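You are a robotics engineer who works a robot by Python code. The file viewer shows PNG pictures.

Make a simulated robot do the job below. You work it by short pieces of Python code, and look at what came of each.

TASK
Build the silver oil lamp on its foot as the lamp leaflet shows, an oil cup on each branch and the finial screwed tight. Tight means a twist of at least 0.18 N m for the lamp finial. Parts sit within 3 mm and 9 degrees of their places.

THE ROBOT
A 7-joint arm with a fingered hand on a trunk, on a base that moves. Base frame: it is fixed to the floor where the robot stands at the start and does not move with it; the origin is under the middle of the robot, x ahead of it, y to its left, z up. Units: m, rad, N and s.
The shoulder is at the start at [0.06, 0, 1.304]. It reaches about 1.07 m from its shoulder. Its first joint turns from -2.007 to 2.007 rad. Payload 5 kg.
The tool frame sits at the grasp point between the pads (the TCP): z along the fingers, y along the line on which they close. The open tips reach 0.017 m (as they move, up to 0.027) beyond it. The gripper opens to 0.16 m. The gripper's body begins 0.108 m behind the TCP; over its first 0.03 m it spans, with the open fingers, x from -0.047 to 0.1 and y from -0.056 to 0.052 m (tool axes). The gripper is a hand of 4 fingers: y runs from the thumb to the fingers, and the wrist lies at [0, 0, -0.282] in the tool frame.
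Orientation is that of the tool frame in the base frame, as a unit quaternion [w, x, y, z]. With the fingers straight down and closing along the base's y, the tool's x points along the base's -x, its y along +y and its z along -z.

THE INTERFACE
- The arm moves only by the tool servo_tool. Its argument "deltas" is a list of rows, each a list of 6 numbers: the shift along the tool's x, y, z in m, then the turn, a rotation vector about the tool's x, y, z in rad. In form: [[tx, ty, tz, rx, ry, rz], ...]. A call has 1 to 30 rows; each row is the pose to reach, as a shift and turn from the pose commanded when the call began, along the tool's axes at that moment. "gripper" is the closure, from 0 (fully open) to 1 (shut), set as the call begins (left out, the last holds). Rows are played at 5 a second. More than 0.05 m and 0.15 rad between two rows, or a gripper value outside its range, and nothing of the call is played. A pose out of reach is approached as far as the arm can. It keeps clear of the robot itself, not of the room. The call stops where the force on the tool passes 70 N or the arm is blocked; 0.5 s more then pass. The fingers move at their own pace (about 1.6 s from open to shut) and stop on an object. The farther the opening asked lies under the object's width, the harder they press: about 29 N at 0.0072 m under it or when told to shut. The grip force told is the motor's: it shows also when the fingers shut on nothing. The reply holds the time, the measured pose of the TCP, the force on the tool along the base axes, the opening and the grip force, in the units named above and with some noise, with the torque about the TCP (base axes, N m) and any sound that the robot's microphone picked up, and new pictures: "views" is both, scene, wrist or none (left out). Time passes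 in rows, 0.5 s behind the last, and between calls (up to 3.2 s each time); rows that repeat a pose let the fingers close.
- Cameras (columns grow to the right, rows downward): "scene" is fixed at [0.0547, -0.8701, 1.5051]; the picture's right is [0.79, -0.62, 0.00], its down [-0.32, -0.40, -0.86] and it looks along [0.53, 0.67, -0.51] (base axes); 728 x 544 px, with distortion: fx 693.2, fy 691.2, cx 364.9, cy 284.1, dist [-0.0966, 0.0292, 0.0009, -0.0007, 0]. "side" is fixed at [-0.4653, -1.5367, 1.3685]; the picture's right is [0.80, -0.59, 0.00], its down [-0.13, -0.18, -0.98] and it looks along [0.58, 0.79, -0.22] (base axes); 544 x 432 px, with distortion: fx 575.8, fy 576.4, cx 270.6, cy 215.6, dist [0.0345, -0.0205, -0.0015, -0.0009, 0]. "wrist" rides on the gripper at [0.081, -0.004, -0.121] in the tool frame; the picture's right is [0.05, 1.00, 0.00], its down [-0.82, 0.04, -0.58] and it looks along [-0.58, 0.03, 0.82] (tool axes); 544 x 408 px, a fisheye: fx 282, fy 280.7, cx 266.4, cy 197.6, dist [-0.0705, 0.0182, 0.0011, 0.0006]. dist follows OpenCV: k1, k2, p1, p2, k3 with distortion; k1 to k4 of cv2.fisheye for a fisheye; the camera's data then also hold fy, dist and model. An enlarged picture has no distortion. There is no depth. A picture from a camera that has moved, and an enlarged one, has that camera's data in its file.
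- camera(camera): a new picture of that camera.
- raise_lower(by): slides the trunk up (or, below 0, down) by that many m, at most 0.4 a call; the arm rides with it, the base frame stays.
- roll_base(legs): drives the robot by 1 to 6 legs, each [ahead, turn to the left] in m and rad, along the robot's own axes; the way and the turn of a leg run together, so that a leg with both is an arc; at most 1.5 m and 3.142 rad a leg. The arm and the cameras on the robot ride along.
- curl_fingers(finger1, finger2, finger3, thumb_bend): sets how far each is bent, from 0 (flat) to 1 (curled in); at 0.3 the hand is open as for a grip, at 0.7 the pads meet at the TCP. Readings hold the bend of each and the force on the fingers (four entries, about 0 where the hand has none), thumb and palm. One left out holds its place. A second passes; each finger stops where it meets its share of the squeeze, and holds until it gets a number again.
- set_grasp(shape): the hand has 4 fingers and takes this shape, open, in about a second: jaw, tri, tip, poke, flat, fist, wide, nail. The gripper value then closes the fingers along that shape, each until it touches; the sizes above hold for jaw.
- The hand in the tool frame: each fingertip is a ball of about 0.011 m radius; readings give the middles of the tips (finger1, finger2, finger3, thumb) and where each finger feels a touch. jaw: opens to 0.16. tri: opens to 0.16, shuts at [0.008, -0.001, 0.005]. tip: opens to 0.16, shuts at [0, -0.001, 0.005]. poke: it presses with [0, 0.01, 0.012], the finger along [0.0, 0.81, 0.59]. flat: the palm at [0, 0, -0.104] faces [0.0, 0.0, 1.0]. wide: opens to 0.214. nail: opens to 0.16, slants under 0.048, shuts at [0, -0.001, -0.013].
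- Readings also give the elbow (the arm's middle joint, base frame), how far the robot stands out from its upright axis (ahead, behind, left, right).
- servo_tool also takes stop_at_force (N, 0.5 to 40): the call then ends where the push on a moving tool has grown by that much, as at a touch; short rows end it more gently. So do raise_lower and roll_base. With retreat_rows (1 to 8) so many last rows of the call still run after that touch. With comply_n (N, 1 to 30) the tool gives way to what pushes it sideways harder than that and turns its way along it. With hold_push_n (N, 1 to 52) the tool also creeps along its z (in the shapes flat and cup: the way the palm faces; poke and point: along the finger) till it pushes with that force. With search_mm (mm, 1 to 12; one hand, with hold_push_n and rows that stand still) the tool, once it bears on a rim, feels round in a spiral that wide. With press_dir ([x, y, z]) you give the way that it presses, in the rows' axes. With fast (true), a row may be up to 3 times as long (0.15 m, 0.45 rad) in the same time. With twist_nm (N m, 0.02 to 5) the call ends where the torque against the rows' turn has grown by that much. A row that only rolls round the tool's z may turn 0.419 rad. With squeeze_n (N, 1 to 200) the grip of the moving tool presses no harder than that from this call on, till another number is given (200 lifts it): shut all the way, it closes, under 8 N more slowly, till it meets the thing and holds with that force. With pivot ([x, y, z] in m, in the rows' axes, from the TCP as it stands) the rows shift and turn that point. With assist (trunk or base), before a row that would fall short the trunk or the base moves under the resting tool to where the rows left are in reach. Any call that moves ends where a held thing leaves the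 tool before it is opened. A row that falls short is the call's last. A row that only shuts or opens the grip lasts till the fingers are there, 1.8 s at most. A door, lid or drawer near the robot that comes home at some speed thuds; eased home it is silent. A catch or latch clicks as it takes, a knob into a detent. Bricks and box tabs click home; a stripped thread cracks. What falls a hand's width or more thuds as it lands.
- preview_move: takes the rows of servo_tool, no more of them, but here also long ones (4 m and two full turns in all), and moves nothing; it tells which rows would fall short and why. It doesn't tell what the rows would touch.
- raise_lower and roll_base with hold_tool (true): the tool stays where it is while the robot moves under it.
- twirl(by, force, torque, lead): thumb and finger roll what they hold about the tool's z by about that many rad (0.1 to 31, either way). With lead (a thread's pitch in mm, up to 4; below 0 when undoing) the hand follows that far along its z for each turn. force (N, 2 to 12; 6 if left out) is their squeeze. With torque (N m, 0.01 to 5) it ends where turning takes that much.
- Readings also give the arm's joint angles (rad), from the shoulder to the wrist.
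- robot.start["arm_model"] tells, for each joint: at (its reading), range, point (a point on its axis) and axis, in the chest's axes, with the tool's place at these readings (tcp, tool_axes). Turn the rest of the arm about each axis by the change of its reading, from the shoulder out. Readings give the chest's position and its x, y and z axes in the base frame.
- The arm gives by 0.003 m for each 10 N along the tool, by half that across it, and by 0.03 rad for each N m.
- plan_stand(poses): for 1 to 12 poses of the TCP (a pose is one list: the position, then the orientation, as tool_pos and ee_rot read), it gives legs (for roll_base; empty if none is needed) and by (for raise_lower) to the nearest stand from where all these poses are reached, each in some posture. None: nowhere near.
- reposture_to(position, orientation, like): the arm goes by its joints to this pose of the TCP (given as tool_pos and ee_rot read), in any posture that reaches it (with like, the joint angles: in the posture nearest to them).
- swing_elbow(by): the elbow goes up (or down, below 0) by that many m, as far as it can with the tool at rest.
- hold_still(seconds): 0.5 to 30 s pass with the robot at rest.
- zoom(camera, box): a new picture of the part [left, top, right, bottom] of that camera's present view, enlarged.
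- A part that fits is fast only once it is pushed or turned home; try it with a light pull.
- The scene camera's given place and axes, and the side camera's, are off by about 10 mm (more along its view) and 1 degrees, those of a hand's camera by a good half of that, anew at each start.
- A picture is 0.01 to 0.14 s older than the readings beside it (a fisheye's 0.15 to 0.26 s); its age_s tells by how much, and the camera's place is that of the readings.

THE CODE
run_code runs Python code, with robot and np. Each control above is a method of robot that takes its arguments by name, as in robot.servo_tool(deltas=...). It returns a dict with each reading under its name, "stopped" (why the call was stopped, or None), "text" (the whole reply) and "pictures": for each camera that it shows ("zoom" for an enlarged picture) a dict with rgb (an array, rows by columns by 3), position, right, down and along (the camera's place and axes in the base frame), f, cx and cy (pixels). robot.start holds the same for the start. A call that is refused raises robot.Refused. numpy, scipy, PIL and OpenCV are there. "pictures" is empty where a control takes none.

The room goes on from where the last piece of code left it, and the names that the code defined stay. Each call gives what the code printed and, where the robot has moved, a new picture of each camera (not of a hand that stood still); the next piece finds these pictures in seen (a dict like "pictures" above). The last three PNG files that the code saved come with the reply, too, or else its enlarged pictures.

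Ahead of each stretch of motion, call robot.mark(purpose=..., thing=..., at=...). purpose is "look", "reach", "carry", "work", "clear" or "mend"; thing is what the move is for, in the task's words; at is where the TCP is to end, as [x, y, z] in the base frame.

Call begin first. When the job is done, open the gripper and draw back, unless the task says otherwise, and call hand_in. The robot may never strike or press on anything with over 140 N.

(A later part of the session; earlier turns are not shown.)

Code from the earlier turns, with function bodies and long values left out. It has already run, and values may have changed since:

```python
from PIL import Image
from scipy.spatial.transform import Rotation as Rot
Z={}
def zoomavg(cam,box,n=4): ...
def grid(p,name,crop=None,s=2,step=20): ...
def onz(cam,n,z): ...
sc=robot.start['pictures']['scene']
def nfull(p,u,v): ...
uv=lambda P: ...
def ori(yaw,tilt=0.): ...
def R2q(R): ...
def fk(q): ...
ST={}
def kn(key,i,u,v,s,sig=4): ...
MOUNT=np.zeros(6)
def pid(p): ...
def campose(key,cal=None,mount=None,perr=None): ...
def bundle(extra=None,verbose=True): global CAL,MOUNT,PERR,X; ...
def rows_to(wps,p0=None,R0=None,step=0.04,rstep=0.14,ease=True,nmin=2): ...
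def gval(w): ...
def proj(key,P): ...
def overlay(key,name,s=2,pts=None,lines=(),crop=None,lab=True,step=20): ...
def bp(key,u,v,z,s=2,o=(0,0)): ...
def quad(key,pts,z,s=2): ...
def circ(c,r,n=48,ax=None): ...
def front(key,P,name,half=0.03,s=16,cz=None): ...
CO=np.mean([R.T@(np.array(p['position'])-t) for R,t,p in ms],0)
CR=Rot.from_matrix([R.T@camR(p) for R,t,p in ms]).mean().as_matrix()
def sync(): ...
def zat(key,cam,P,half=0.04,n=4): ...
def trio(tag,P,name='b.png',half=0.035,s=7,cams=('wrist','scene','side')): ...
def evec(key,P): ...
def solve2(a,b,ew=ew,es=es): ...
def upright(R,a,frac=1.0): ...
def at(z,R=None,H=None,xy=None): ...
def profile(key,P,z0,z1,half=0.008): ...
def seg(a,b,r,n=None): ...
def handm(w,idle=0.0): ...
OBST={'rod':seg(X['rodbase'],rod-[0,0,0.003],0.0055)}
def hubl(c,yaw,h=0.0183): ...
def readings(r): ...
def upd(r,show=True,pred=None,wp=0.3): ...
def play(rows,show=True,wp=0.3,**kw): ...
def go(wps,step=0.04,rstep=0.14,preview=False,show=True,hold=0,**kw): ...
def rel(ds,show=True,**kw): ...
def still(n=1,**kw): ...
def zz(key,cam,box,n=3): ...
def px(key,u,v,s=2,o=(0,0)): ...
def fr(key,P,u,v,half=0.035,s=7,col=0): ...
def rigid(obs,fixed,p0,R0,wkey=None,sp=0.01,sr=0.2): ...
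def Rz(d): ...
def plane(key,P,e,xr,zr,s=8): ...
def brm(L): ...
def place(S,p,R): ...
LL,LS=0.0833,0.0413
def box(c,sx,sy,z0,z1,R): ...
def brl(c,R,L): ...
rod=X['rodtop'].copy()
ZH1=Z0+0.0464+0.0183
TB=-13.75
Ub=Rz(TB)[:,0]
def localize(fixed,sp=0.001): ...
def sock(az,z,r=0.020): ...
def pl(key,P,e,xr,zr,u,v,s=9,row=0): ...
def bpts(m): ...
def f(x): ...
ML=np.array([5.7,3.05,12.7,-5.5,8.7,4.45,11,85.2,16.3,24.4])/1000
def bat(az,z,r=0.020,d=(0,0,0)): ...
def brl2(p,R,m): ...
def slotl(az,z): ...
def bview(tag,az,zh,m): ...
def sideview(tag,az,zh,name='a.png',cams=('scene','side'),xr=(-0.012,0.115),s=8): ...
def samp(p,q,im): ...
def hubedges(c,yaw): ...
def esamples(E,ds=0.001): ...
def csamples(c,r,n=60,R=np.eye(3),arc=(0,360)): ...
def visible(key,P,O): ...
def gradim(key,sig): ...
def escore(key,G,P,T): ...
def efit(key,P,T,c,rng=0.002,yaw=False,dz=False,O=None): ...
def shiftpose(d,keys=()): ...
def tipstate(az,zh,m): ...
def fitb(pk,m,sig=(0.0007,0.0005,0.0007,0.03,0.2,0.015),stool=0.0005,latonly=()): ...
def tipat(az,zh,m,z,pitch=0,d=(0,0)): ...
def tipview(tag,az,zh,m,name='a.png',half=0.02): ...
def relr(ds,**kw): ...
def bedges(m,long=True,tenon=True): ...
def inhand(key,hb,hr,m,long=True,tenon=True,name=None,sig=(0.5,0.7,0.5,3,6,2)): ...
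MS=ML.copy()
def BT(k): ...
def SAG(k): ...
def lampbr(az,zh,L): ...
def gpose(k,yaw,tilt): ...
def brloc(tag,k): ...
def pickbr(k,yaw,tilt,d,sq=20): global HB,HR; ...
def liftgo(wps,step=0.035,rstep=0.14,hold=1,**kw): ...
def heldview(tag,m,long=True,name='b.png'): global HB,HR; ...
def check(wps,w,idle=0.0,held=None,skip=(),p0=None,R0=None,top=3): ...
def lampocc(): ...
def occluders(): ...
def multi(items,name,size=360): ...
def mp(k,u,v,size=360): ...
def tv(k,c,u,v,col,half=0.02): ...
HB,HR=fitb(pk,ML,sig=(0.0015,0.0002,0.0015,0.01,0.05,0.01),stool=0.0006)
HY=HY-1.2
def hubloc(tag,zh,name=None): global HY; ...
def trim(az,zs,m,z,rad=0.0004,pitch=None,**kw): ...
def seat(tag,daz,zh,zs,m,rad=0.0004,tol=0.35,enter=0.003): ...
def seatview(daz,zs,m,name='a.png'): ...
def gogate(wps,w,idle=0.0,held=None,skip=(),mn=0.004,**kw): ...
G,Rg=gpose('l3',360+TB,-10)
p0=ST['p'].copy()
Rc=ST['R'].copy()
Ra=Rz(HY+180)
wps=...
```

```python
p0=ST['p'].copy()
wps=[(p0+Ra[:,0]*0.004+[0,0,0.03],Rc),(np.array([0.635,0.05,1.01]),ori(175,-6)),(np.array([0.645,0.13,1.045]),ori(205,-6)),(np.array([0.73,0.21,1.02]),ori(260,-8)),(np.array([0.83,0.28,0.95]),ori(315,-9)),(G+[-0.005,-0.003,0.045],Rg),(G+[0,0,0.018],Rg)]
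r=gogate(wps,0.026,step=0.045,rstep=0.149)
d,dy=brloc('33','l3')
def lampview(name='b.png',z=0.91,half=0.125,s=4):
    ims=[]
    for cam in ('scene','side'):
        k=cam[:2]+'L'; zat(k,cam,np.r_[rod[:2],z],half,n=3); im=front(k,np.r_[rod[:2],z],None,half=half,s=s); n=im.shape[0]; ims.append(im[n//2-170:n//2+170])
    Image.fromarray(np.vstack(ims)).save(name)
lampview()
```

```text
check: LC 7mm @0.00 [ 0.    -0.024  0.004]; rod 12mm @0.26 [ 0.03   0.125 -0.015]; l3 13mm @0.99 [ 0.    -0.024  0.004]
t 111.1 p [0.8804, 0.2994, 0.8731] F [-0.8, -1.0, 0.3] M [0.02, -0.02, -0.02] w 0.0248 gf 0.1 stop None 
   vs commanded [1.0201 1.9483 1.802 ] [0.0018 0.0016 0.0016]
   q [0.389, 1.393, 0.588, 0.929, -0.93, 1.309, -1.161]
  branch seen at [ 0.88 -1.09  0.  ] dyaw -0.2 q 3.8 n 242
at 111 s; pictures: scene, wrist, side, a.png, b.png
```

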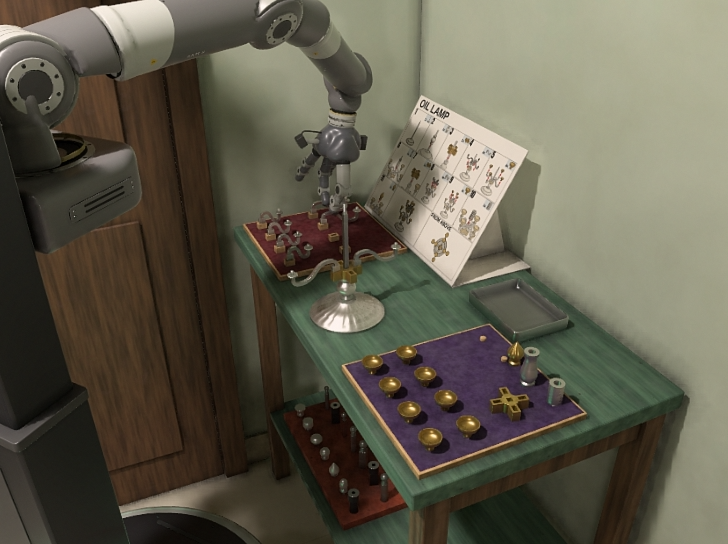

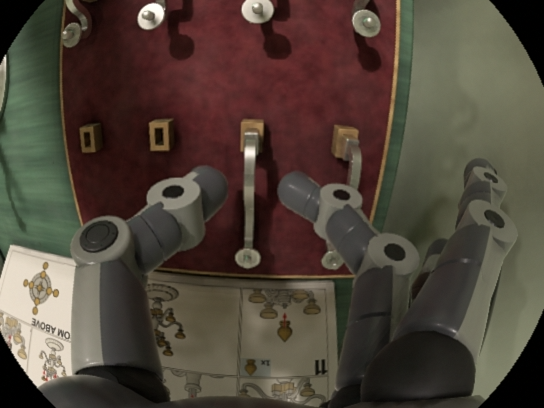

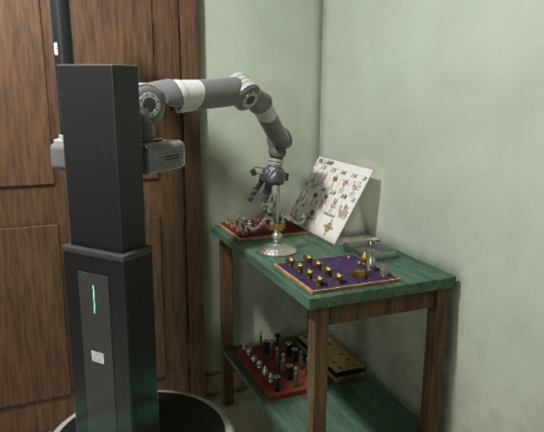

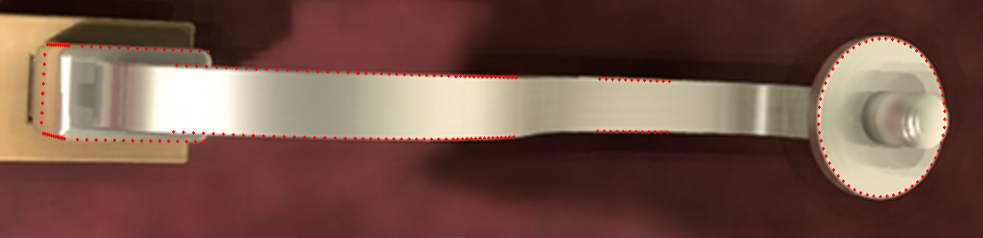

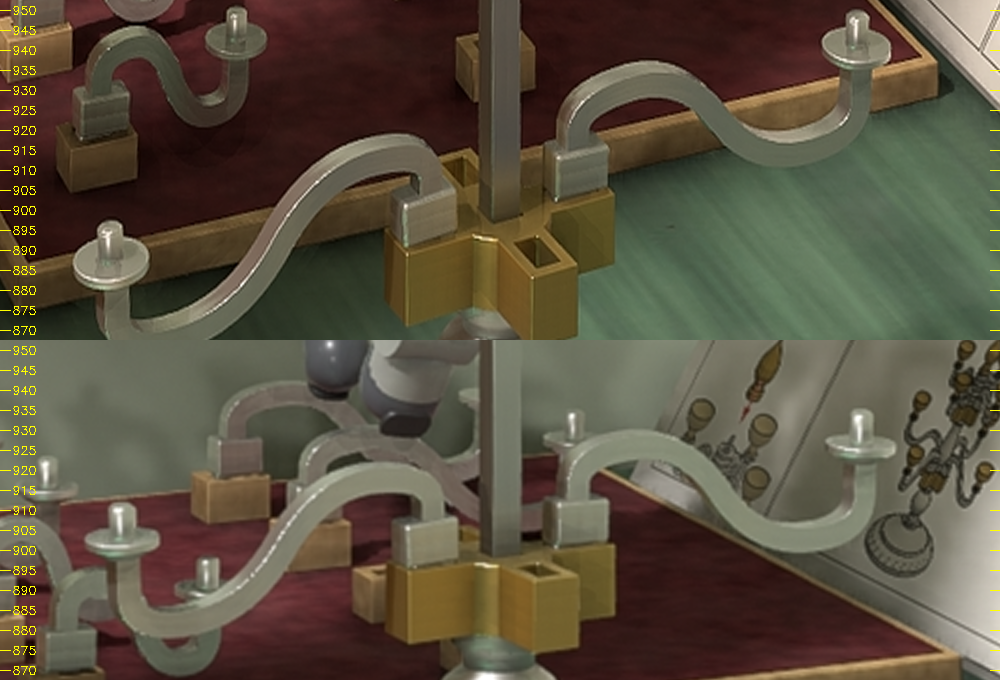

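```python
ML[7]=0.0855; ML[8]=0.0166; ML[9]=0.0247; MS[8]=0.0172; MS[9]=0.0253
ok=pickbr('l3',360+TB,-10,d+0.0003*Ub); print(ok)
AD=HY+270
if ok:
    r=upd(robot.curl_fingers(finger1=0,finger3=0),pred=(ST['p'],ST['R']),wp=0.6); print(r['bend'],r['finger forces'])
    robot.mark(purpose='carry',thing='third long branch into the lower hub',at=[float(a) for a in sock(AD,0.924,0.04)])
    p0=ST['p'].copy(); Rc=ST['R'].copy()
    wps=[(p0+[0,0,0.035],Rc),(np.array([0.85,0.16,0.965]),ori(320,-9)),(np.array([0.82,0.0,0.99]),ori(290,-8)),(np.array([0.745,-0.08,0.975]),ori(AD+3,-7))]
    if check(wps,0.004,0.15,held=place(brm(LL),HB,HR),skip=('l3',))>0.005:
        r=liftgo(wps,step=0.04,rstep=0.148); print(r['bend'],r['finger forces']); heldview('34',ML); del OBST['l3']
```

```text
t 112.3 p [0.8795, 0.2975, 0.854] F [0.3, 0.0, -0.5] M [0.01, 0.03, 0.01] w 0.0248 gf 0.1 stop None 
   vs commanded [-0.7614  0.5636  0.6322] [0.001  0.0002 0.0008]
   q [0.386, 1.426, 0.581, 0.911, -0.927, 1.285, -1.157]
t 114.7 p [0.8793, 0.2975, 0.8535] F [-0.27, 0.54, 0.14] M [0.08, 0.02, -0.01] w 0.001 gf 19.9 stop None 
   vs commanded [-0.429   0.1389 -0.319 ] [ 0.0029 -0.0002 -0.0002]
[0.     0.0101 0.0064] [ 0.0009 -0.0133  0.0047] [0.0, 19.3, 0.0, 0.0, 17.3, 0.1] [None, [-0.0005, 0.003, 0.006], None, [-0.0002, -0.0035, 0.0037]]
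  HB [ 0.0134 -0.0014  0.0296]
True
t 115.7 p [0.8793, 0.2974, 0.8535] F [-0.76, 2.64, 0.25] M [0.08, -0.04, 0.02] w 0.1235 gf 17.7 stop None 
   vs commanded [ 0.4048  0.3353 -0.4888] [-0.0005 -0.0008  0.0002]
[0.05, 0.7, 0.02, 0.69] [0.1, 19.2, 0.1, 0.0, 17.2, 0.0]
  check: top 8mm @0.00 [-0.054 -0.001  0.025]; l4 17mm @0.00 [ 0.     0.035 -0.012]; rod 34mm @0.86 [ 0.    -0.056 -0.05 ]
t 120.3 p [0.7442, -0.0804, 0.9739] F [0.1, 0.3, -0.1] M [-0.01, 0.0, 0.01] w 0.1248 gf 17.3 stop None 
   vs commanded [-0.4758 -1.2676 -0.8744] [-0.0044 -0.0024  0.003 ]
   q [1.161, 0.787, 0.457, 1.862, -0.543, 0.705, -0.147]
[0.03, 0.7, 0.01, 0.69] [0.0, 17.8, 0.0, 0.1, 17.7, 0.1]
  in hand: shift [ 0.62  0.21 -0.14] turn [4.2 3.3 0.3] score 2.15 tip in tool [14.09 -3.86 41.21]
at 120 s; pictures: scene, wrist, side, b.png
```

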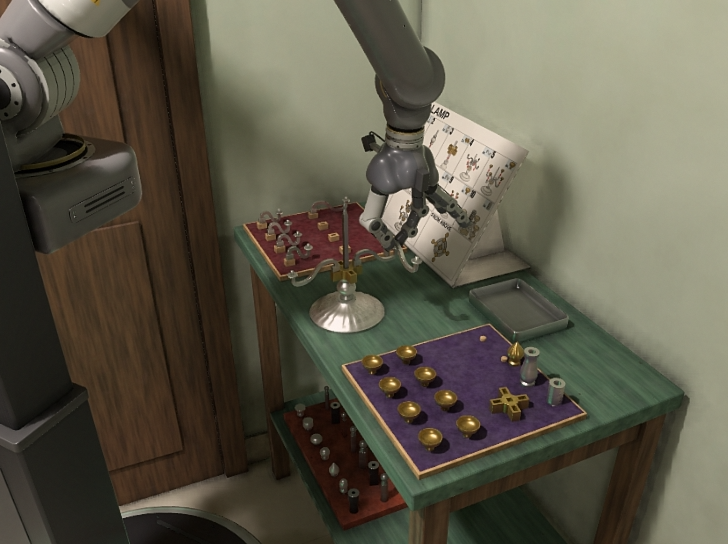

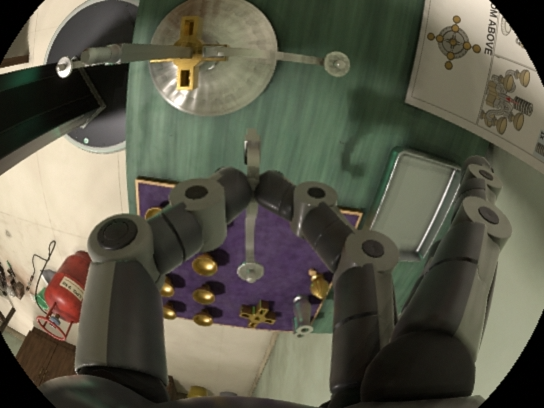

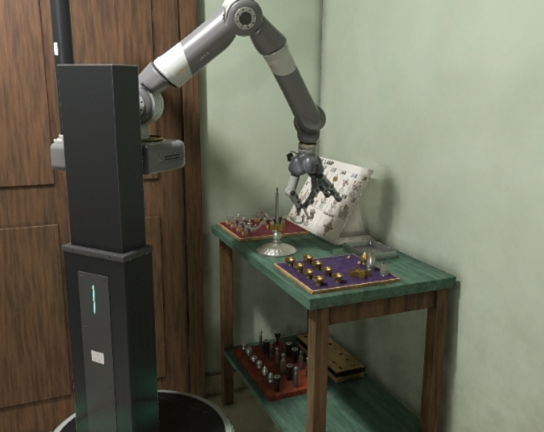

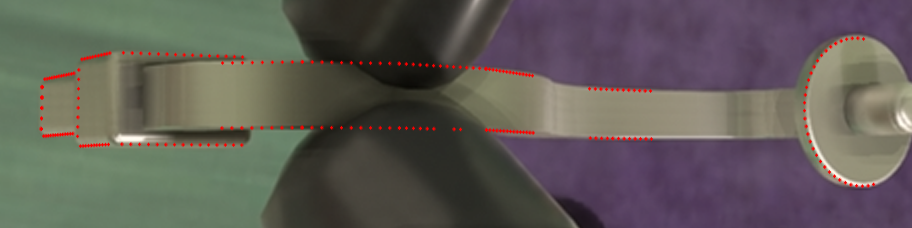

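```python
def occluders():
    w=ST['r']['grip_width'] if ST['r']['shape']=='tip' else 0.003
    H=handm(max(0,min(w,0.06)),ST['r']['bend'][0]); H=H[H[:,2]>-0.11]
    return np.vstack([place(H,ST['p'],ST['R']),OBST['rod']+[0,0,0,0.0005],lampocc()])
BIAS={}
wps=[tipat(AD,ZH1,ML,0.018,0,(0.012,0.008)),tipat(AD,ZH1,ML,0.012,0,(0.001,0)),tipat(AD,ZH1,ML,0.004,0,(0.0004,0))]
r=gogate(wps,0.004,0.0,held=place(brm(LL),HB,HR),mn=0.003,step=0.02,hold=1)
print(hubloc('35',ZH1)); tipstate(HY+270,ZH1,ML); seatview(270,ZH1,ML)
```

```text
check: rod 6mm @0.93 [ 0.019 -0.002  0.024]; hub1 14mm @0.93 [ 0.019 -0.002  0.024]; LA 19mm @0.93 [ 0.019 -0.002  0.024]
t 122.0 p [0.6926, -0.0385, 0.944] F [-0.4, 0.4, -0.9] M [-0.01, -0.06, 0.02] w 0.1248 gf 17.9 stop None 
   vs commanded [-0.7423  0.7284  0.9156] [ 0.0028  0.0004 -0.004 ]
   q [1.072, 0.717, 0.363, 2.126, -0.492, 0.346, 0.112]
  hub seen at [0.04 0.86 0.48] dyaw 0.2 q 2.3 n 134
(array([0.    , 0.0009, 0.0005]), np.float64(0.21647467970635872))
tip (rad,tan,z) [ 0.73 -0.53  4.21] roll,pitch,yaw [-0.   0.2 -0.4] hand pitch -6.1
at 122 s; pictures: scene, wrist, side, a.png
```

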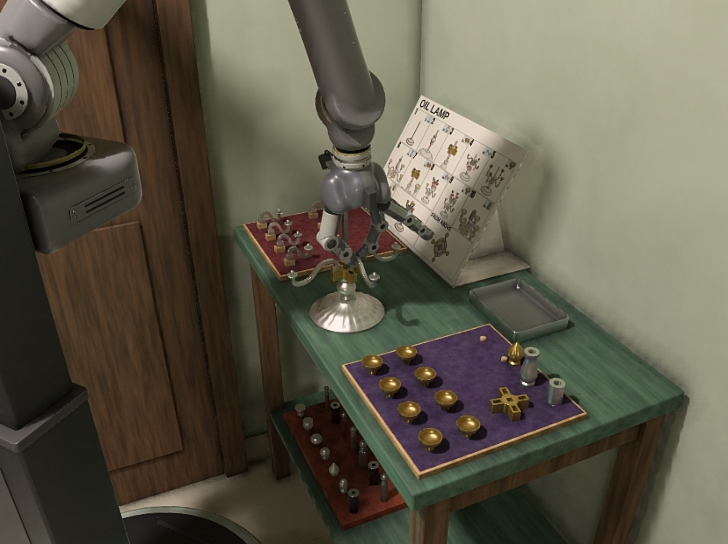

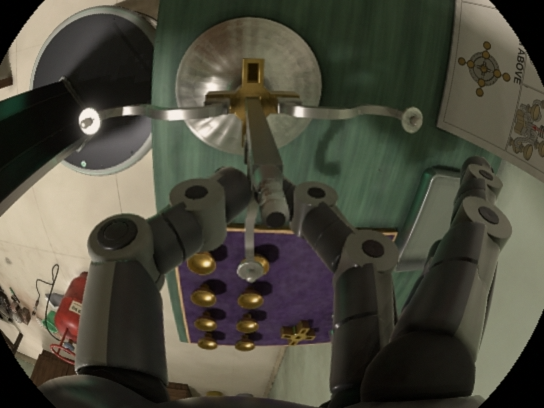

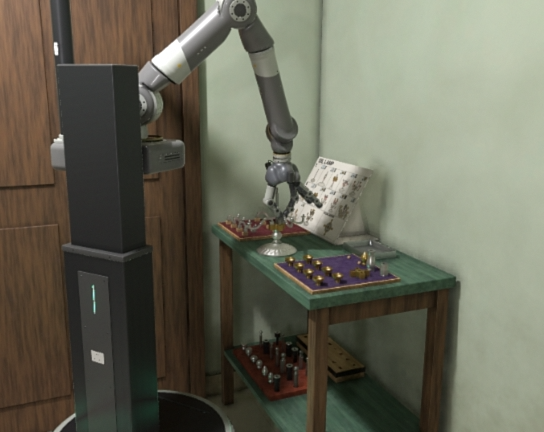

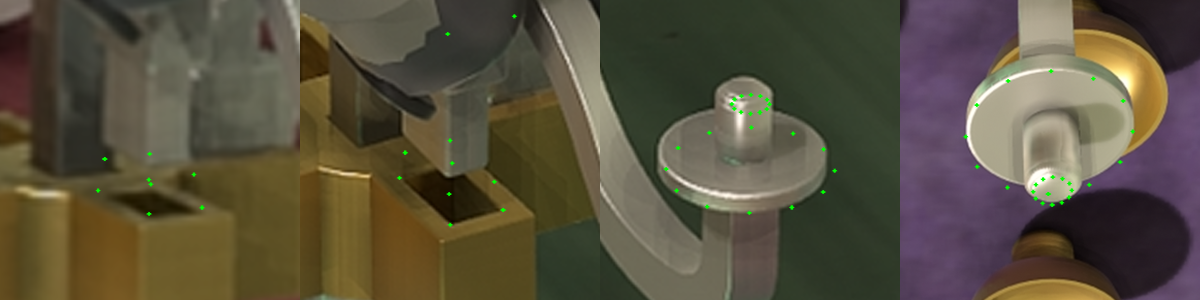

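```python
def picks(S,Sc,Pn,Wr):
    pk=[(n,'msi0',mp('msi0',*q,300),0.0003) for n,q in S.items()]+[(n,'msc1',mp('msc1',*q,300),0.0002) for n,q in Sc.items()]
    return pk+[(n,'msc2',mp('msc2',*q,300),0.00025) for n,q in Pn.items()]+[(n,'mwr3',mp('mwr3',*q,300),0.00012) for n,q in Wr.items()]
def refit(pk,m):
    """the tenon's place in the mid-way wrist picture is kept as an observation"""
    global HB,HR
    C=ST['p']+ST['R']@(CO+CR@MOUNT[:3]); k='mwr3'; Cc,Rc=campose(k); ex=[]
    for n in ('t0b','k1b'):
        x=(ST['p']+ST['R']@(HB+HR@bpts(m)[n])-Cc)@Rc; ex.append((n,k,x[:2]/x[2],np.array([0.00008,0.0004])))
    HB,HR=fitb(pk+ex,m,sig=(0.0015,0.0004,0.002,0.015,0.05,0.01),stool=0.0004)
refit(picks(dict(t0br=(106,150),t0fr=(150,167),t0fl=(189,163)),dict(t0br=(403,136),t0fr=(446,178),t0fl=(487,167)),dict(disc=(742,155),pin=(743,90)),dict(disc=(1050,126),pin=(1054,186))),ML)
t=tipstate(HY+270,ZH1,ML)
trim(HY+270,ZH1,ML,0.002); hubloc('36',ZH1)
print(seat('37',270,ZH1,ZH1,ML)); seatview(270,ZH1,ML)
```

```text
in-hand shift [ 1.1965  0.0134 -0.5064] turn [-0.0766  0.2154 -0.0643] tool [0.4452 0.3437 0.3908] res [2.6 2.1 0.5 1.5 0.9 1.8 1.9 1.6 2.  1.1 2.7 2.3]
tip (rad,tan,z) [-0.53 -0.53  4.91] roll,pitch,yaw [ 0.   0.4 -0.4] hand pitch -6.1
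t 122.9 p [0.6951, -0.0386, 0.941] F [-0.1, 0.6, -1.0] M [-0.02, 0.03, 0.0] w 0.1248 gf 17.8 stop None 
   vs commanded [1.0194 2.2388 0.1574] [-0.0005  0.0017  0.0006]
  hub seen at [-0.61 -0.25  0.15] dyaw -0.0 q 2.3 n 131
tip (rad,tan,z) [-1.1   0.82  1.92] roll,pitch,yaw [-0.1  0.3 -0.3] hand pitch -6.1
  hub seen at [-0.8  -0.34  0.51] dyaw 0.1 q 2.3 n 132
tip (rad,tan,z) [-0.39  0.62  1.15] roll,pitch,yaw [-0.   0.3 -0.4] hand pitch -6.0
  hub seen at [ 0.22 -0.04  0.21] dyaw -0.1 q 2.2 n 133
tip (rad,tan,z) [ 1.08 -1.18  0.42] roll,pitch,yaw [-0.   0.3 -0.4] hand pitch -6.1
  hub seen at [ 0.16  0.9  -0.32] dyaw 0.2 q 2.3 n 132
tip (rad,tan,z) [ 1.27 -0.03  0.94] roll,pitch,yaw [-0.   0.3 -0.6] hand pitch -6.0
t 125.6 p [0.6956, -0.041, 0.9361] F [-0.3, -0.5, -1.3] M [0.05, -0.01, -0.02] w 0.1248 gf 17.8 stop None 
   vs commanded [1.3725 0.9416 0.7752] [ 0.0025 -0.0006  0.0022]
  hub seen at [-0.33 -0.1   0.15] dyaw 0.1 q 2.2 n 129
tip (rad,tan,z) [ 0.45  0.8  -2.71] roll,pitch,yaw [-0.   0.4 -0.6] hand pitch -6.1
True
at 126 s; pictures: scene, wrist, side, a.png
```

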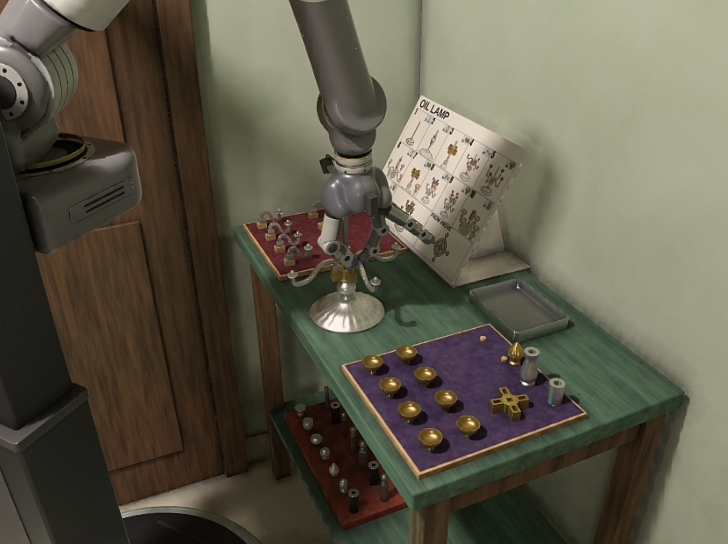

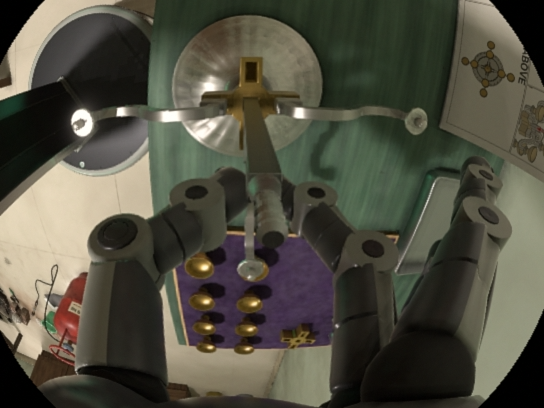

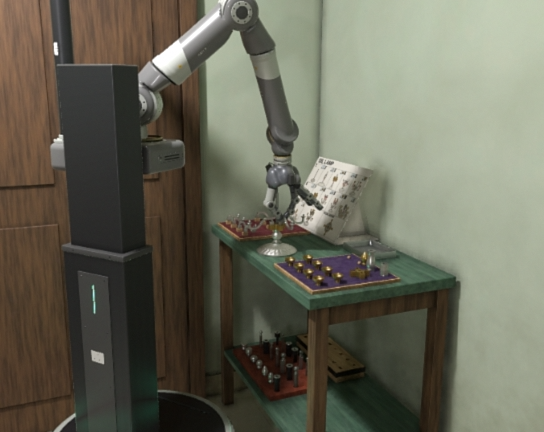

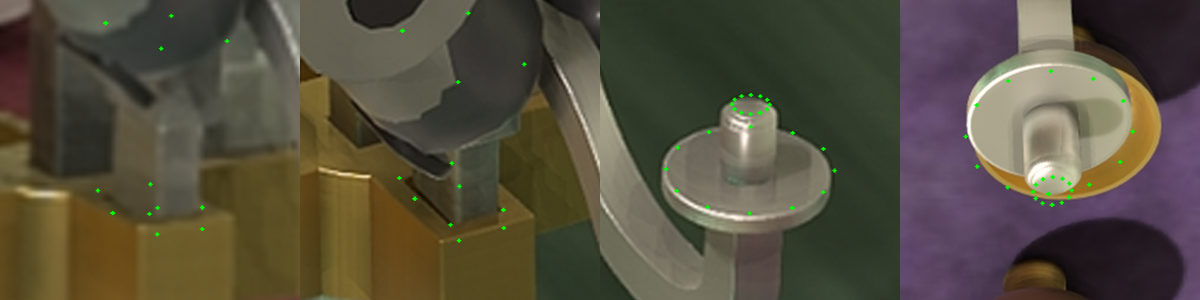

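```python
Ra=Rz(HY+270)
r=rel([Ra@np.array([x,y,-z])/1000 for x,y,z in [(0,-0.4,0.3),(0,-0.8,0.6),(0,-0.8,1.5),(0,-0.8,2.5)]],stop_at_force=2.5)
hubloc('38',ZH1); tipstate(HY+270,ZH1,ML); seatview(270,ZH1,ML)
```

```text
t 126.7 p [0.6926, -0.0406, 0.9337] F [-0.8, 0.3, -0.1] M [0.05, 0.0, 0.0] w 0.1248 gf 17.8 stop None 
   vs commanded [-1.4373 -0.0405  0.1766] [ 0.0001  0.0006 -0.0008]
  hub seen at [-0.15 -0.14  0.29] dyaw -0.4 q 2.2 n 133
tip (rad,tan,z) [ 0.42 -0.44 -5.42] roll,pitch,yaw [-0.   0.4 -0.2] hand pitch -6.2
at 127 s; pictures: scene, wrist, side, a.png
```

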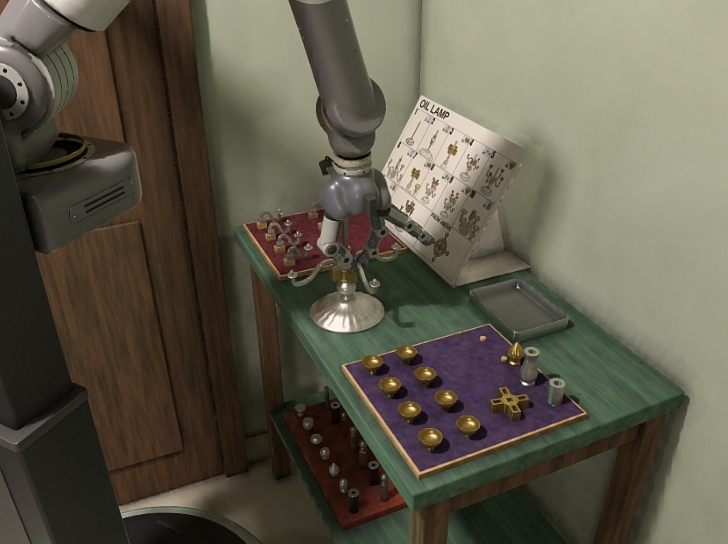

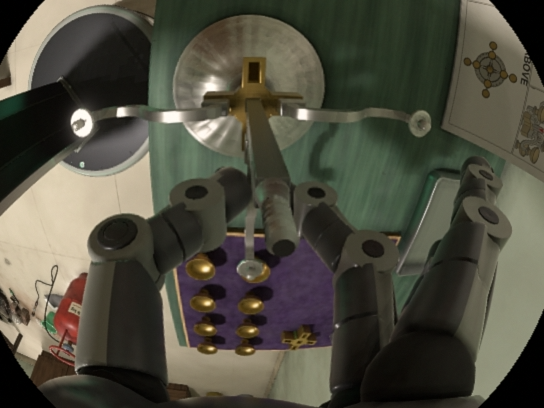

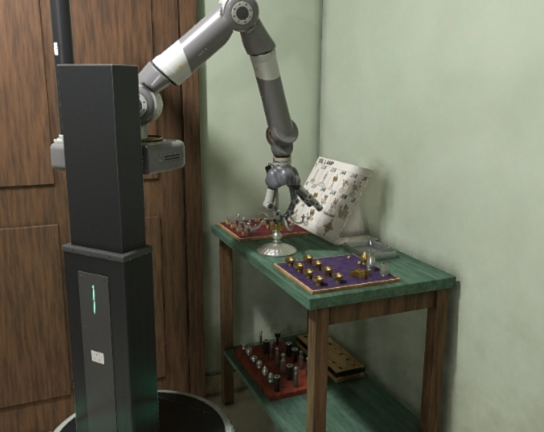

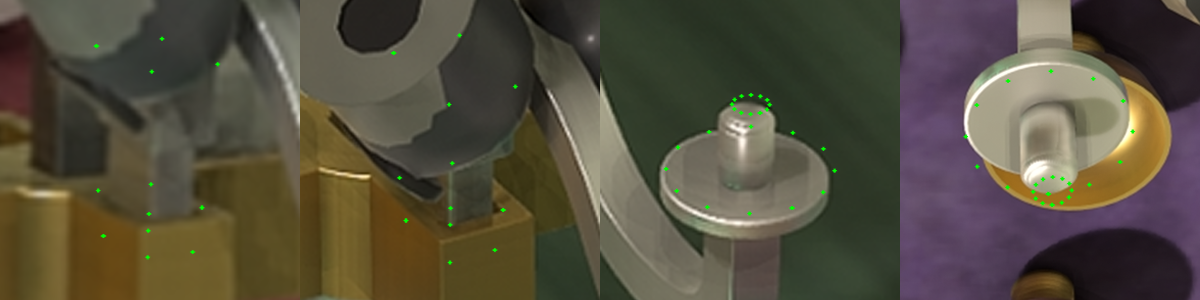

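```python
def home(daz,zh,m,tag,lat=(0,0),F=5):
    Ra=Rz(HY+daz); t=tipstate(HY+daz,zh,m); D=(t[2]/1000+m[2])+0.0045; n=int(np.ceil(D/0.002)); c=Ra@np.r_[lat,0]/1000
    r=rel([c*min(1,(i+1)/2)+[0,0,-D*(i+1)/n] for i in range(n)],stop_at_force=F)
    hubloc(tag,zh); tipstate(HY+daz,zh,m); return r
home(270,ZH1,ML,'39',(-0.4,0.3)); seatview(270,ZH1,ML)
OBST['LD']=lampbr(HY+270,ZH1-0.001,LL)
G,Rg=gpose('l4',180+TB,9); p0=ST['p'].copy(); Rc=ST['R'].copy()
wps=[(p0+Ra[:,0]*0.003+[0,0,0.03],Rc),(p0+[0.03,-0.01,0.09],Rc),(np.array([0.79,0.02,1.055]),ori(245,-3)),(np.array([0.85,0.20,1.0]),ori(200,4)),(G+[-0.006,-0.015,0.06],Rg),(G+[0,0,0.035],Rg),(G+[0,0,0.018],Rg)]
check(wps,0.026,0.0,top=5); go(wps,preview=True,step=0.045,rstep=0.149)
```

```text
tip (rad,tan,z) [ 0.42 -0.44 -5.42] roll,pitch,yaw [-0.   0.4 -0.2] hand pitch -6.2
t 128.9 p [0.6932, -0.0392, 0.9239] F [-0.3, 0.1, 2.7] M [0.04, -0.02, 0.04] w 0.1246 gf 19.1 stop stopped in row 6: the force on the tool changed by as much as was asked; the commanded pose now lies on the row's line, as far along as the tool got 
  hub seen at [-0.59  0.47  0.49] dyaw -0.6 q 2.2 n 132
tip (rad,tan,z) [ -0.03  -0.05 -15.1 ] roll,pitch,yaw [-0.   0.4  0.4] hand pitch -6.2
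  check: rod -0mm @0.21 [ 0.    -0.044 -0.014]; LD 7mm @0.00 [ 0.    -0.024  0.004]; l4 13mm @0.99 [ 0.    -0.024  0.004]; hub1 20mm @0.00 [ 0.    -0.024  0.004]; LC 24mm @0.00 [ 0.    -0.024  0.004]
17 every row is in reach
at 129 s; pictures: scene, wrist, side, a.png
```

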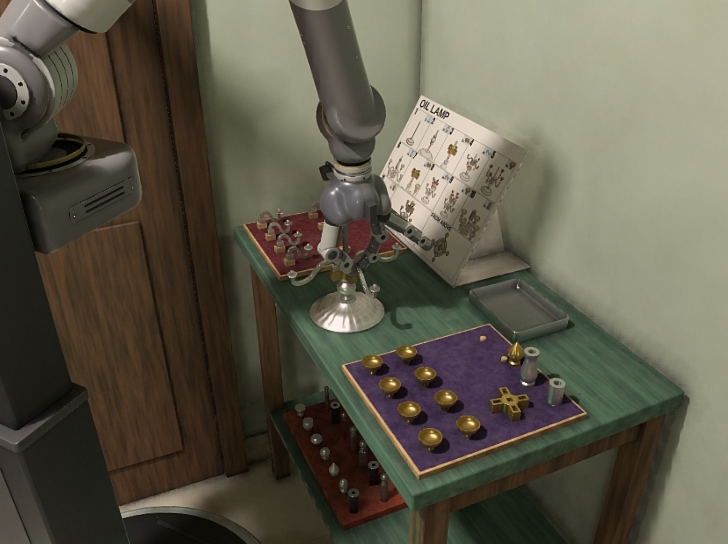

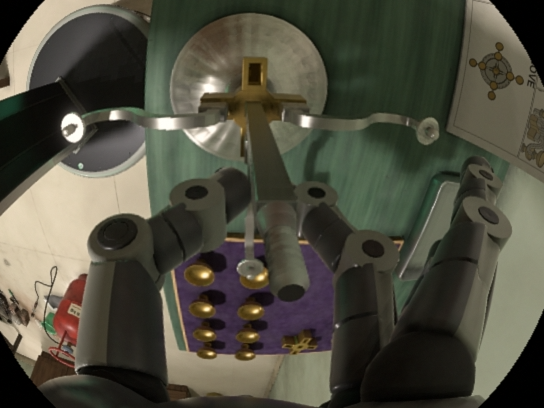

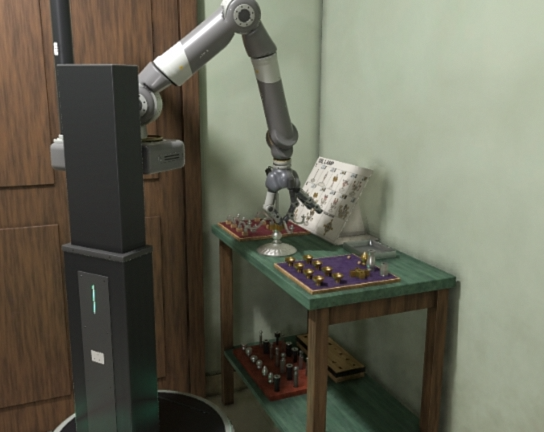

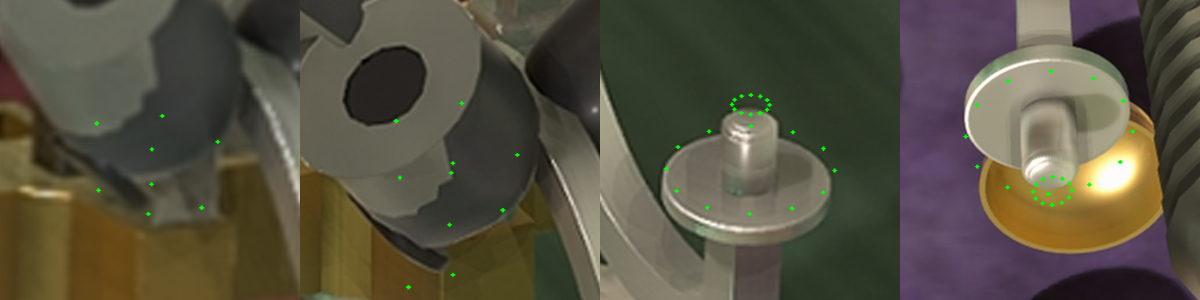

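```python
PINSIDE=[False]
_bedges=bedges
def bedges(m,long=True,tenon=True):
    if not PINSIDE[0]: return _bedges(m,long,tenon)
    tl,tw,td,xb,xf,bw,bh,L,zd,zp=m; E=[]; bw=bw-0.0001
    for s in (-1,1):
        E.append(((xb+0.001,s*bw,bh),(xf-0.001,s*bw,bh))); E.append(((xf,s*bw,0.001),(xf,s*bw,bh-0.001)))
        top=[(0.010,0.025),(0.017,0.0265),(0.028,0.024),(0.038,0.017),(0.045,0.009),(0.052,0.002),(0.059,-0.0018),(0.068,-0.0025),(0.076,-0.001)] if long else [(0.004,0.0235),(0.011,0.0262),(0.018,0.023),(0.023,0.014),(0.028,0.004),(0.033,0.0005)]
        for a,b in zip(top,top[1:]): E.append(((a[0],s*0.003,a[1]),(b[0],s*0.003,b[1])))
    P,T=esamples([(np.array(a),np.array(b)) for a,b in E],0.0008); P2,T2=csamples(np.array([L,0,zd-0.0004]),0.0089,60)
    return np.vstack([P,P2]),np.vstack([T,T2])
wps=[(p0+Ra[:,0]*0.003+[0,0,0.03],Rc),(p0+[0.025,-0.025,0.085],Rc),(np.array([0.79,-0.02,1.055]),ori(250,-3)),(np.array([0.85,0.20,1.0]),ori(200,4)),(G+[-0.006,-0.015,0.06],Rg),(G+[0,0,0.035],Rg),(G+[0,0,0.018],Rg)]
if check(wps,0.026,0.0)>0.005:
    robot.mark(purpose='clear',thing='third long branch',at=[float(a) for a in wps[0][0]])
    r=still(1,gripper=gval(0.026))
    robot.mark(purpose='reach',thing='fourth long branch',at=[float(a) for a in G])
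    r=gogate(wps,0.026,step=0.045,rstep=0.149,hold=1); PINSIDE[0]=True
    d,dy=brloc('40','l4'); lampview()
```

```text
check: LD 7mm @0.00 [ 0.    -0.024  0.004]; l4 13mm @0.99 [ 0.    -0.024  0.004]; rod 15mm @0.00 [ 0.03   0.03  -0.104]
t 130.2 p [0.6916, -0.04, 0.9239] F [0.22, -0.07, 0.53] M [-0.02, -0.01, 0.02] w 0.0264 gf 0.0 stop None 
   vs commanded [-1.0295  0.3434  0.2287] [-0.0013 -0.0014 -0.001 ]
  check: LD 7mm @0.00 [ 0.    -0.024  0.004]; l4 13mm @0.99 [ 0.    -0.024  0.004]; rod 14mm @0.00 [ 0.03   0.03  -0.104]
t 134.2 p [0.8955, 0.3601, 0.8707] F [1.1, 0.1, 0.1] M [0.04, 0.0, -0.01] w 0.0265 gf 0.0 stop None 
   vs commanded [1.2796 1.2726 0.135 ] [ 0.0007  0.0075 -0.0046]
   q [0.066, 1.45, 0.037, 0.644, -0.333, 1.396, 1.77]
  branch seen at [-0.93 -1.1   0.  ] dyaw -0.1 q 4.2 n 272
at 134 s; pictures: scene, wrist, side, a.png, b.png
```

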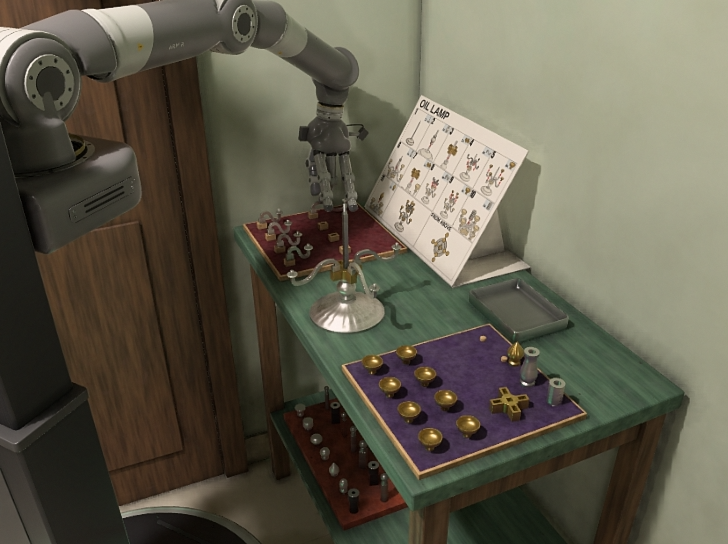

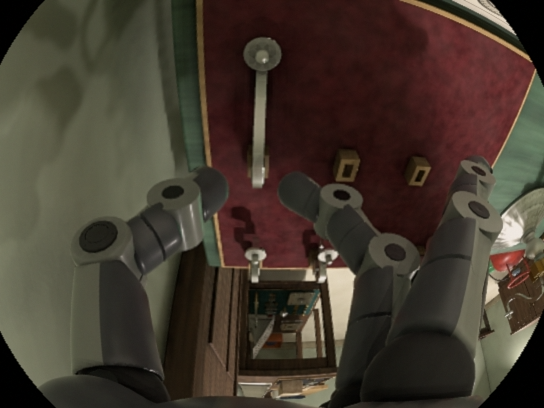

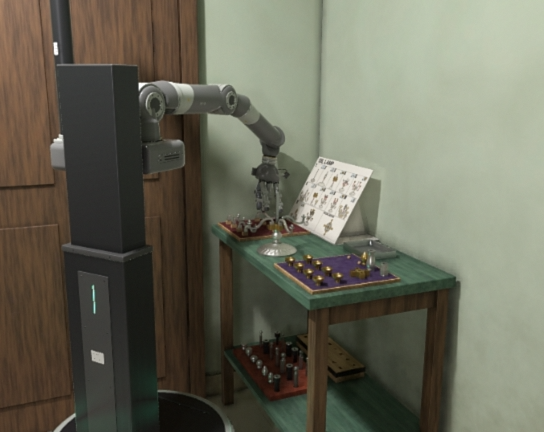

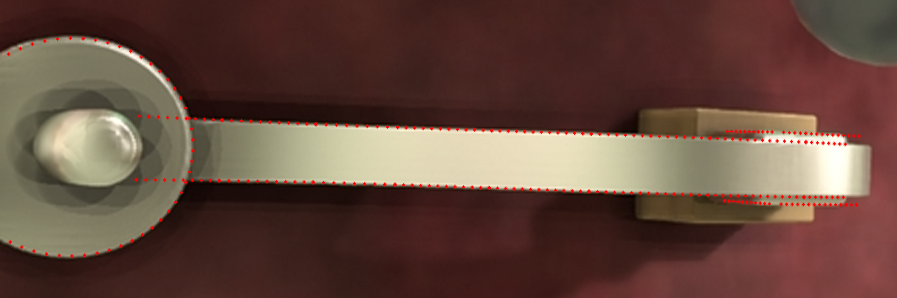

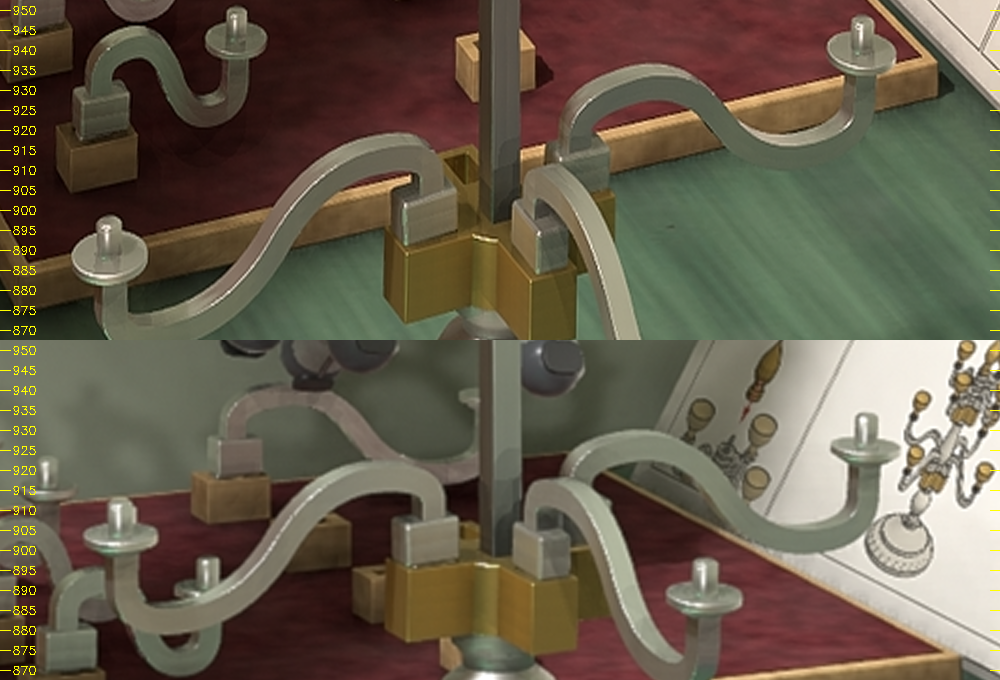

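```python
ok=pickbr('l4',180+TB,9,d); print(ok)
AB=HY+90
if ok:
    r=upd(robot.curl_fingers(finger1=0,finger3=0),pred=(ST['p'],ST['R']),wp=0.6); print(r['bend'],r['finger forces'])
    robot.mark(purpose='carry',thing='fourth long branch into the lower hub',at=[float(a) for a in sock(AB,0.924,0.04)])
    p0=ST['p'].copy(); Rc=ST['R'].copy()
    wps=[(p0+[0,0,0.035],Rc),(np.array([0.82,0.24,0.95]),ori(205,8)),(np.array([0.725,0.095,0.965]),ori(AB+178,6))]
    if check(wps,0.004,0.1,held=place(brm(LL),HB,HR),skip=('l4',))>0.005:
        r=liftgo(wps,step=0.04,rstep=0.148); print(r['bend'],r['finger forces']); del OBST['l4']
        hb4,hr4=HB.copy(),HR.copy()
        key='wi41'; zat(key,'wrist',ST['p']+ST['R']@(HB+HR@np.array([0.05,0,0.008])),0.056,n=4)
        # this way round, the pitch about the pinch has the other sign
        Dm=Rot.from_euler('y',-5.5,degrees=True).as_matrix(); pc=np.array([0,-0.001,0.005])
        HB,HR=inhand(key,pc+Dm@(HB-pc),Dm@HR,ML,True,name='b.png',sig=(0.5,0.7,0.5,4,6,2))
        b=ST['p']+ST['R']@HB; Rb_=ST['R']@HR; L=brl2(b,Rb_,ML); pin=b+Rb_@np.array([ML[7],0,0.019])
        multi([('side',b,0.02,L[:2]),('scene',b,0.02,L[:2]),('scene',pin,0.016,L),('wrist',pin,0.016,L)],'a.png',size=300)
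```

```text
t 135.6 p [0.8934, 0.3565, 0.8522] F [0.0, -0.1, 0.3] M [-0.02, 0.02, -0.04] w 0.0265 gf 0.0 stop None 
   vs commanded [ 0.2115 -1.7747 -0.1563] [ 0.0032 -0.006   0.0064]
   q [0.07, 1.463, 0.04, 0.674, -0.319, 1.332, 1.78]
t 137.1 p [0.8929, 0.3563, 0.8512] F [0.01, 0.25, -0.03] M [-0.04, 0.02, -0.01] w 0.004 gf 20.1 stop None 
   vs commanded [-0.8441 -0.4524 -1.5199] [-0.0008  0.0009  0.0008]
[-0.0001  0.0087  0.0062] [ 0.     -0.0155  0.0029] [0.0, 15.6, 0.0, 0.1, 14.8, 0.0] [None, [-0.0002, 0.0008, 0.0053], None, [0.0009, -0.0051, 0.0029]]
  HB [-0.0151 -0.0025  0.0285]
True
t 138.1 p [0.8929, 0.3564, 0.8514] F [-0.56, -1.14, -0.11] M [-0.03, -0.01, 0.03] w 0.1293 gf 16.3 stop None 
   vs commanded [-0.4912 -0.1661 -0.7334] [-0.0004 -0.0012  0.0002]
[0.0, 0.71, 0.0, 0.68] [0.0, 16.9, 0.0, 0.0, 15.8, 0.1]
  check: top 8mm @0.00 [ 0.052 -0.002  0.025]; wall 40mm @0.00 [ 0.    -0.056 -0.05 ]; card 54mm @0.00 [ 0.067 -0.002  0.014]
t 141.6 p [0.722, 0.0953, 0.9644] F [0.2, -0.4, -0.8] M [0.01, 0.0, 0.0] w 0.1294 gf 16.7 stop None 
   q [0.545, 0.703, 0.26, 1.993, -0.689, 0.648, 0.606]
[0.0, 0.71, 0.0, 0.68] [0.1, 16.2, 0.1, 0.0, 16.2, 0.0]
  in hand: shift [-0.71 -0.4  -0.02] turn [ 4.   7.3 -0.2] score 2.38 tip in tool [-12.89  -5.26  41.25]
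at 142 s; pictures: scene, wrist, side, b.png, a.png
```

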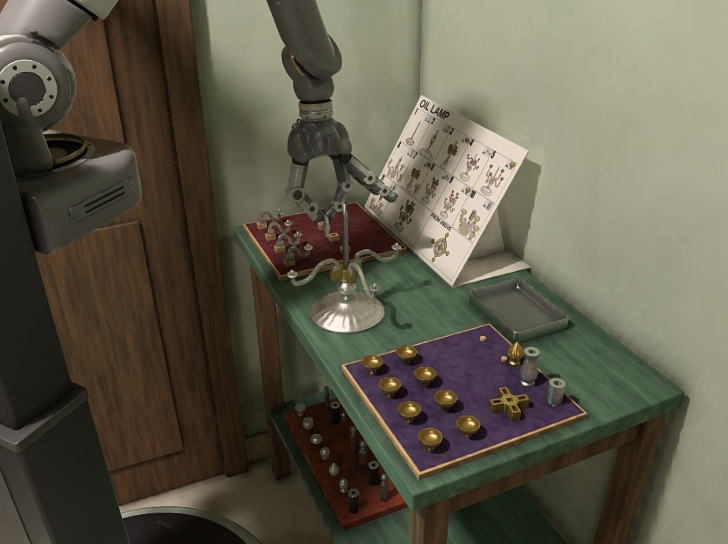

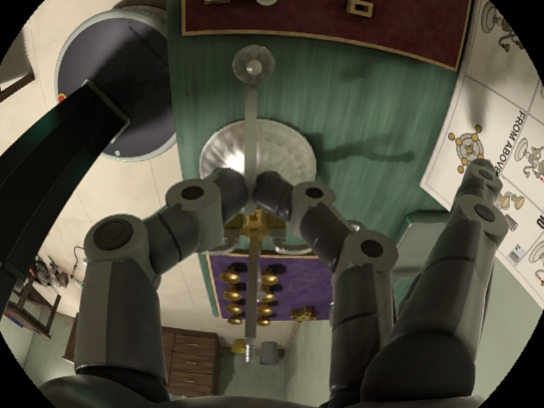

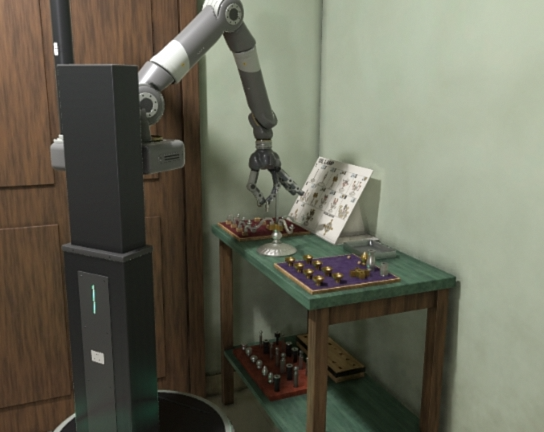

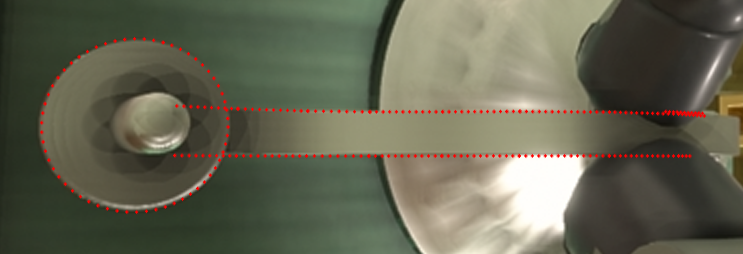

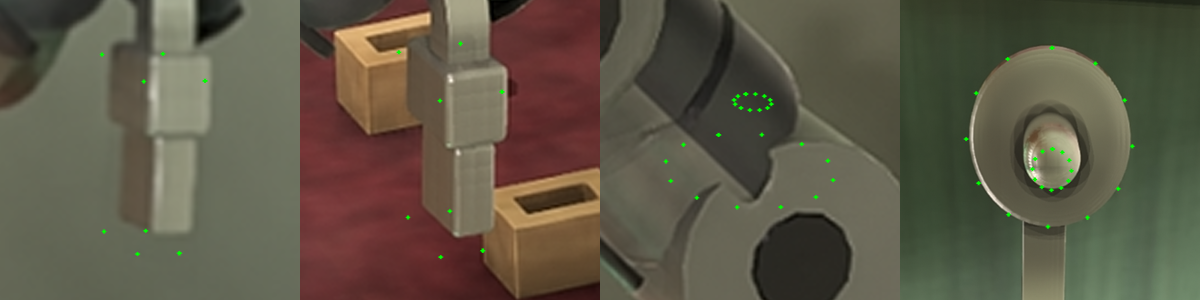

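```python
def refit(pk,m,stool=0.0004,pts=None):
    global HB,HR
    k='mwr3'; Cc,Rc=campose(k); ex=[]
    for n in (pts or [bpts(m)['t0b'],bpts(m)['k1b']]):
        x=(ST['p']+ST['R']@(HB+HR@np.array(n))-Cc)@Rc; ex.append((tuple(n),k,x[:2]/x[2],np.array([0.00008,0.003 if pts else 0.0004])))
    HB,HR=fitb(pk+ex,m,sig=(0.0012,0.0005,0.0015,0.03,0.1,0.015),stool=stool)
BARPTS=[(0.018,0,0.0265),(0.04,0,0.015),(0.066,0,-0.0025)]
refit(picks(dict(t0fl=(120,222),t0bl=(152,234),t0br=(193,232),k1bl=(150,58),k1br=(211,56),k1fl=(109,44)),dict(t0fl=(422,206),t0bl=(456,236),t0br=(493,230),k1bl=(448,73),k1br=(507,63)),{},dict(disc=(1050,136),pin=(1053,166))),ML,0.0008,BARPTS)
print(Rot.from_matrix(hr4.T@HR).as_euler('xyz',degrees=True),HB-hb4)
zs_=ZH1+0.0005
wps=[tipat(AB,zs_,ML,0.018,0,(0.015,0)),tipat(AB,zs_,ML,0.013,0,(0.001,0)),tipat(AB,zs_,ML,0.0045,0,(0.0005,0))]
r=gogate(wps,0.004,0.0,held=place(brm(LL),HB,HR),mn=0.003,step=0.02,hold=1)
tipstate(AB,zs_,ML); b=ST['p']+ST['R']@HB; L=brl2(b,ST['R']@HR,ML); c=sock(AB,zs_+0.006)
multi([('side',c,0.018,L[:2]+slotl(AB,zs_)),('scene',c,0.018,L[:2]+slotl(AB,zs_)),('wrist',c,0.03,L[:2]+hubl(np.r_[rod[:2],zs_],HY)[::5])],'a.png',size=420)
```

```text
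in-hand shift [-0.6515  0.0177 -0.6308] turn [ 0.039  -5.4728 -0.1311] tool [ 2.5032  2.8506 -0.2701] res [1.8 0.4 0.3 0.6 0.7 1.7 1.  1.5 2.2 0.8 1.6 1.1 9.7 0.2 0.2 0.6]
[ 3.9987  3.6755 -0.1327] [-0.0028 -0.0019 -0.0019]
  check: rod 6mm @0.92 [-0.021 -0.004  0.022]; hub1 15mm @0.92 [-0.015 -0.004  0.021]; LA 20mm @0.92 [-0.021 -0.004  0.022]
t 143.3 p [0.7118, 0.0389, 0.9444] F [-1.0, 0.3, -1.0] M [-0.05, 0.0, 0.01] w 0.1294 gf 15.8 stop None 
   q [0.625, 0.695, 0.192, 2.1, -0.721, 0.414, 0.606]
tip (rad,tan,z) [ 1.47 -2.62  6.31] roll,pitch,yaw [-0.1 -0.1 -0.1] hand pitch -4.2
at 143 s; pictures: scene, wrist, side, a.png
```

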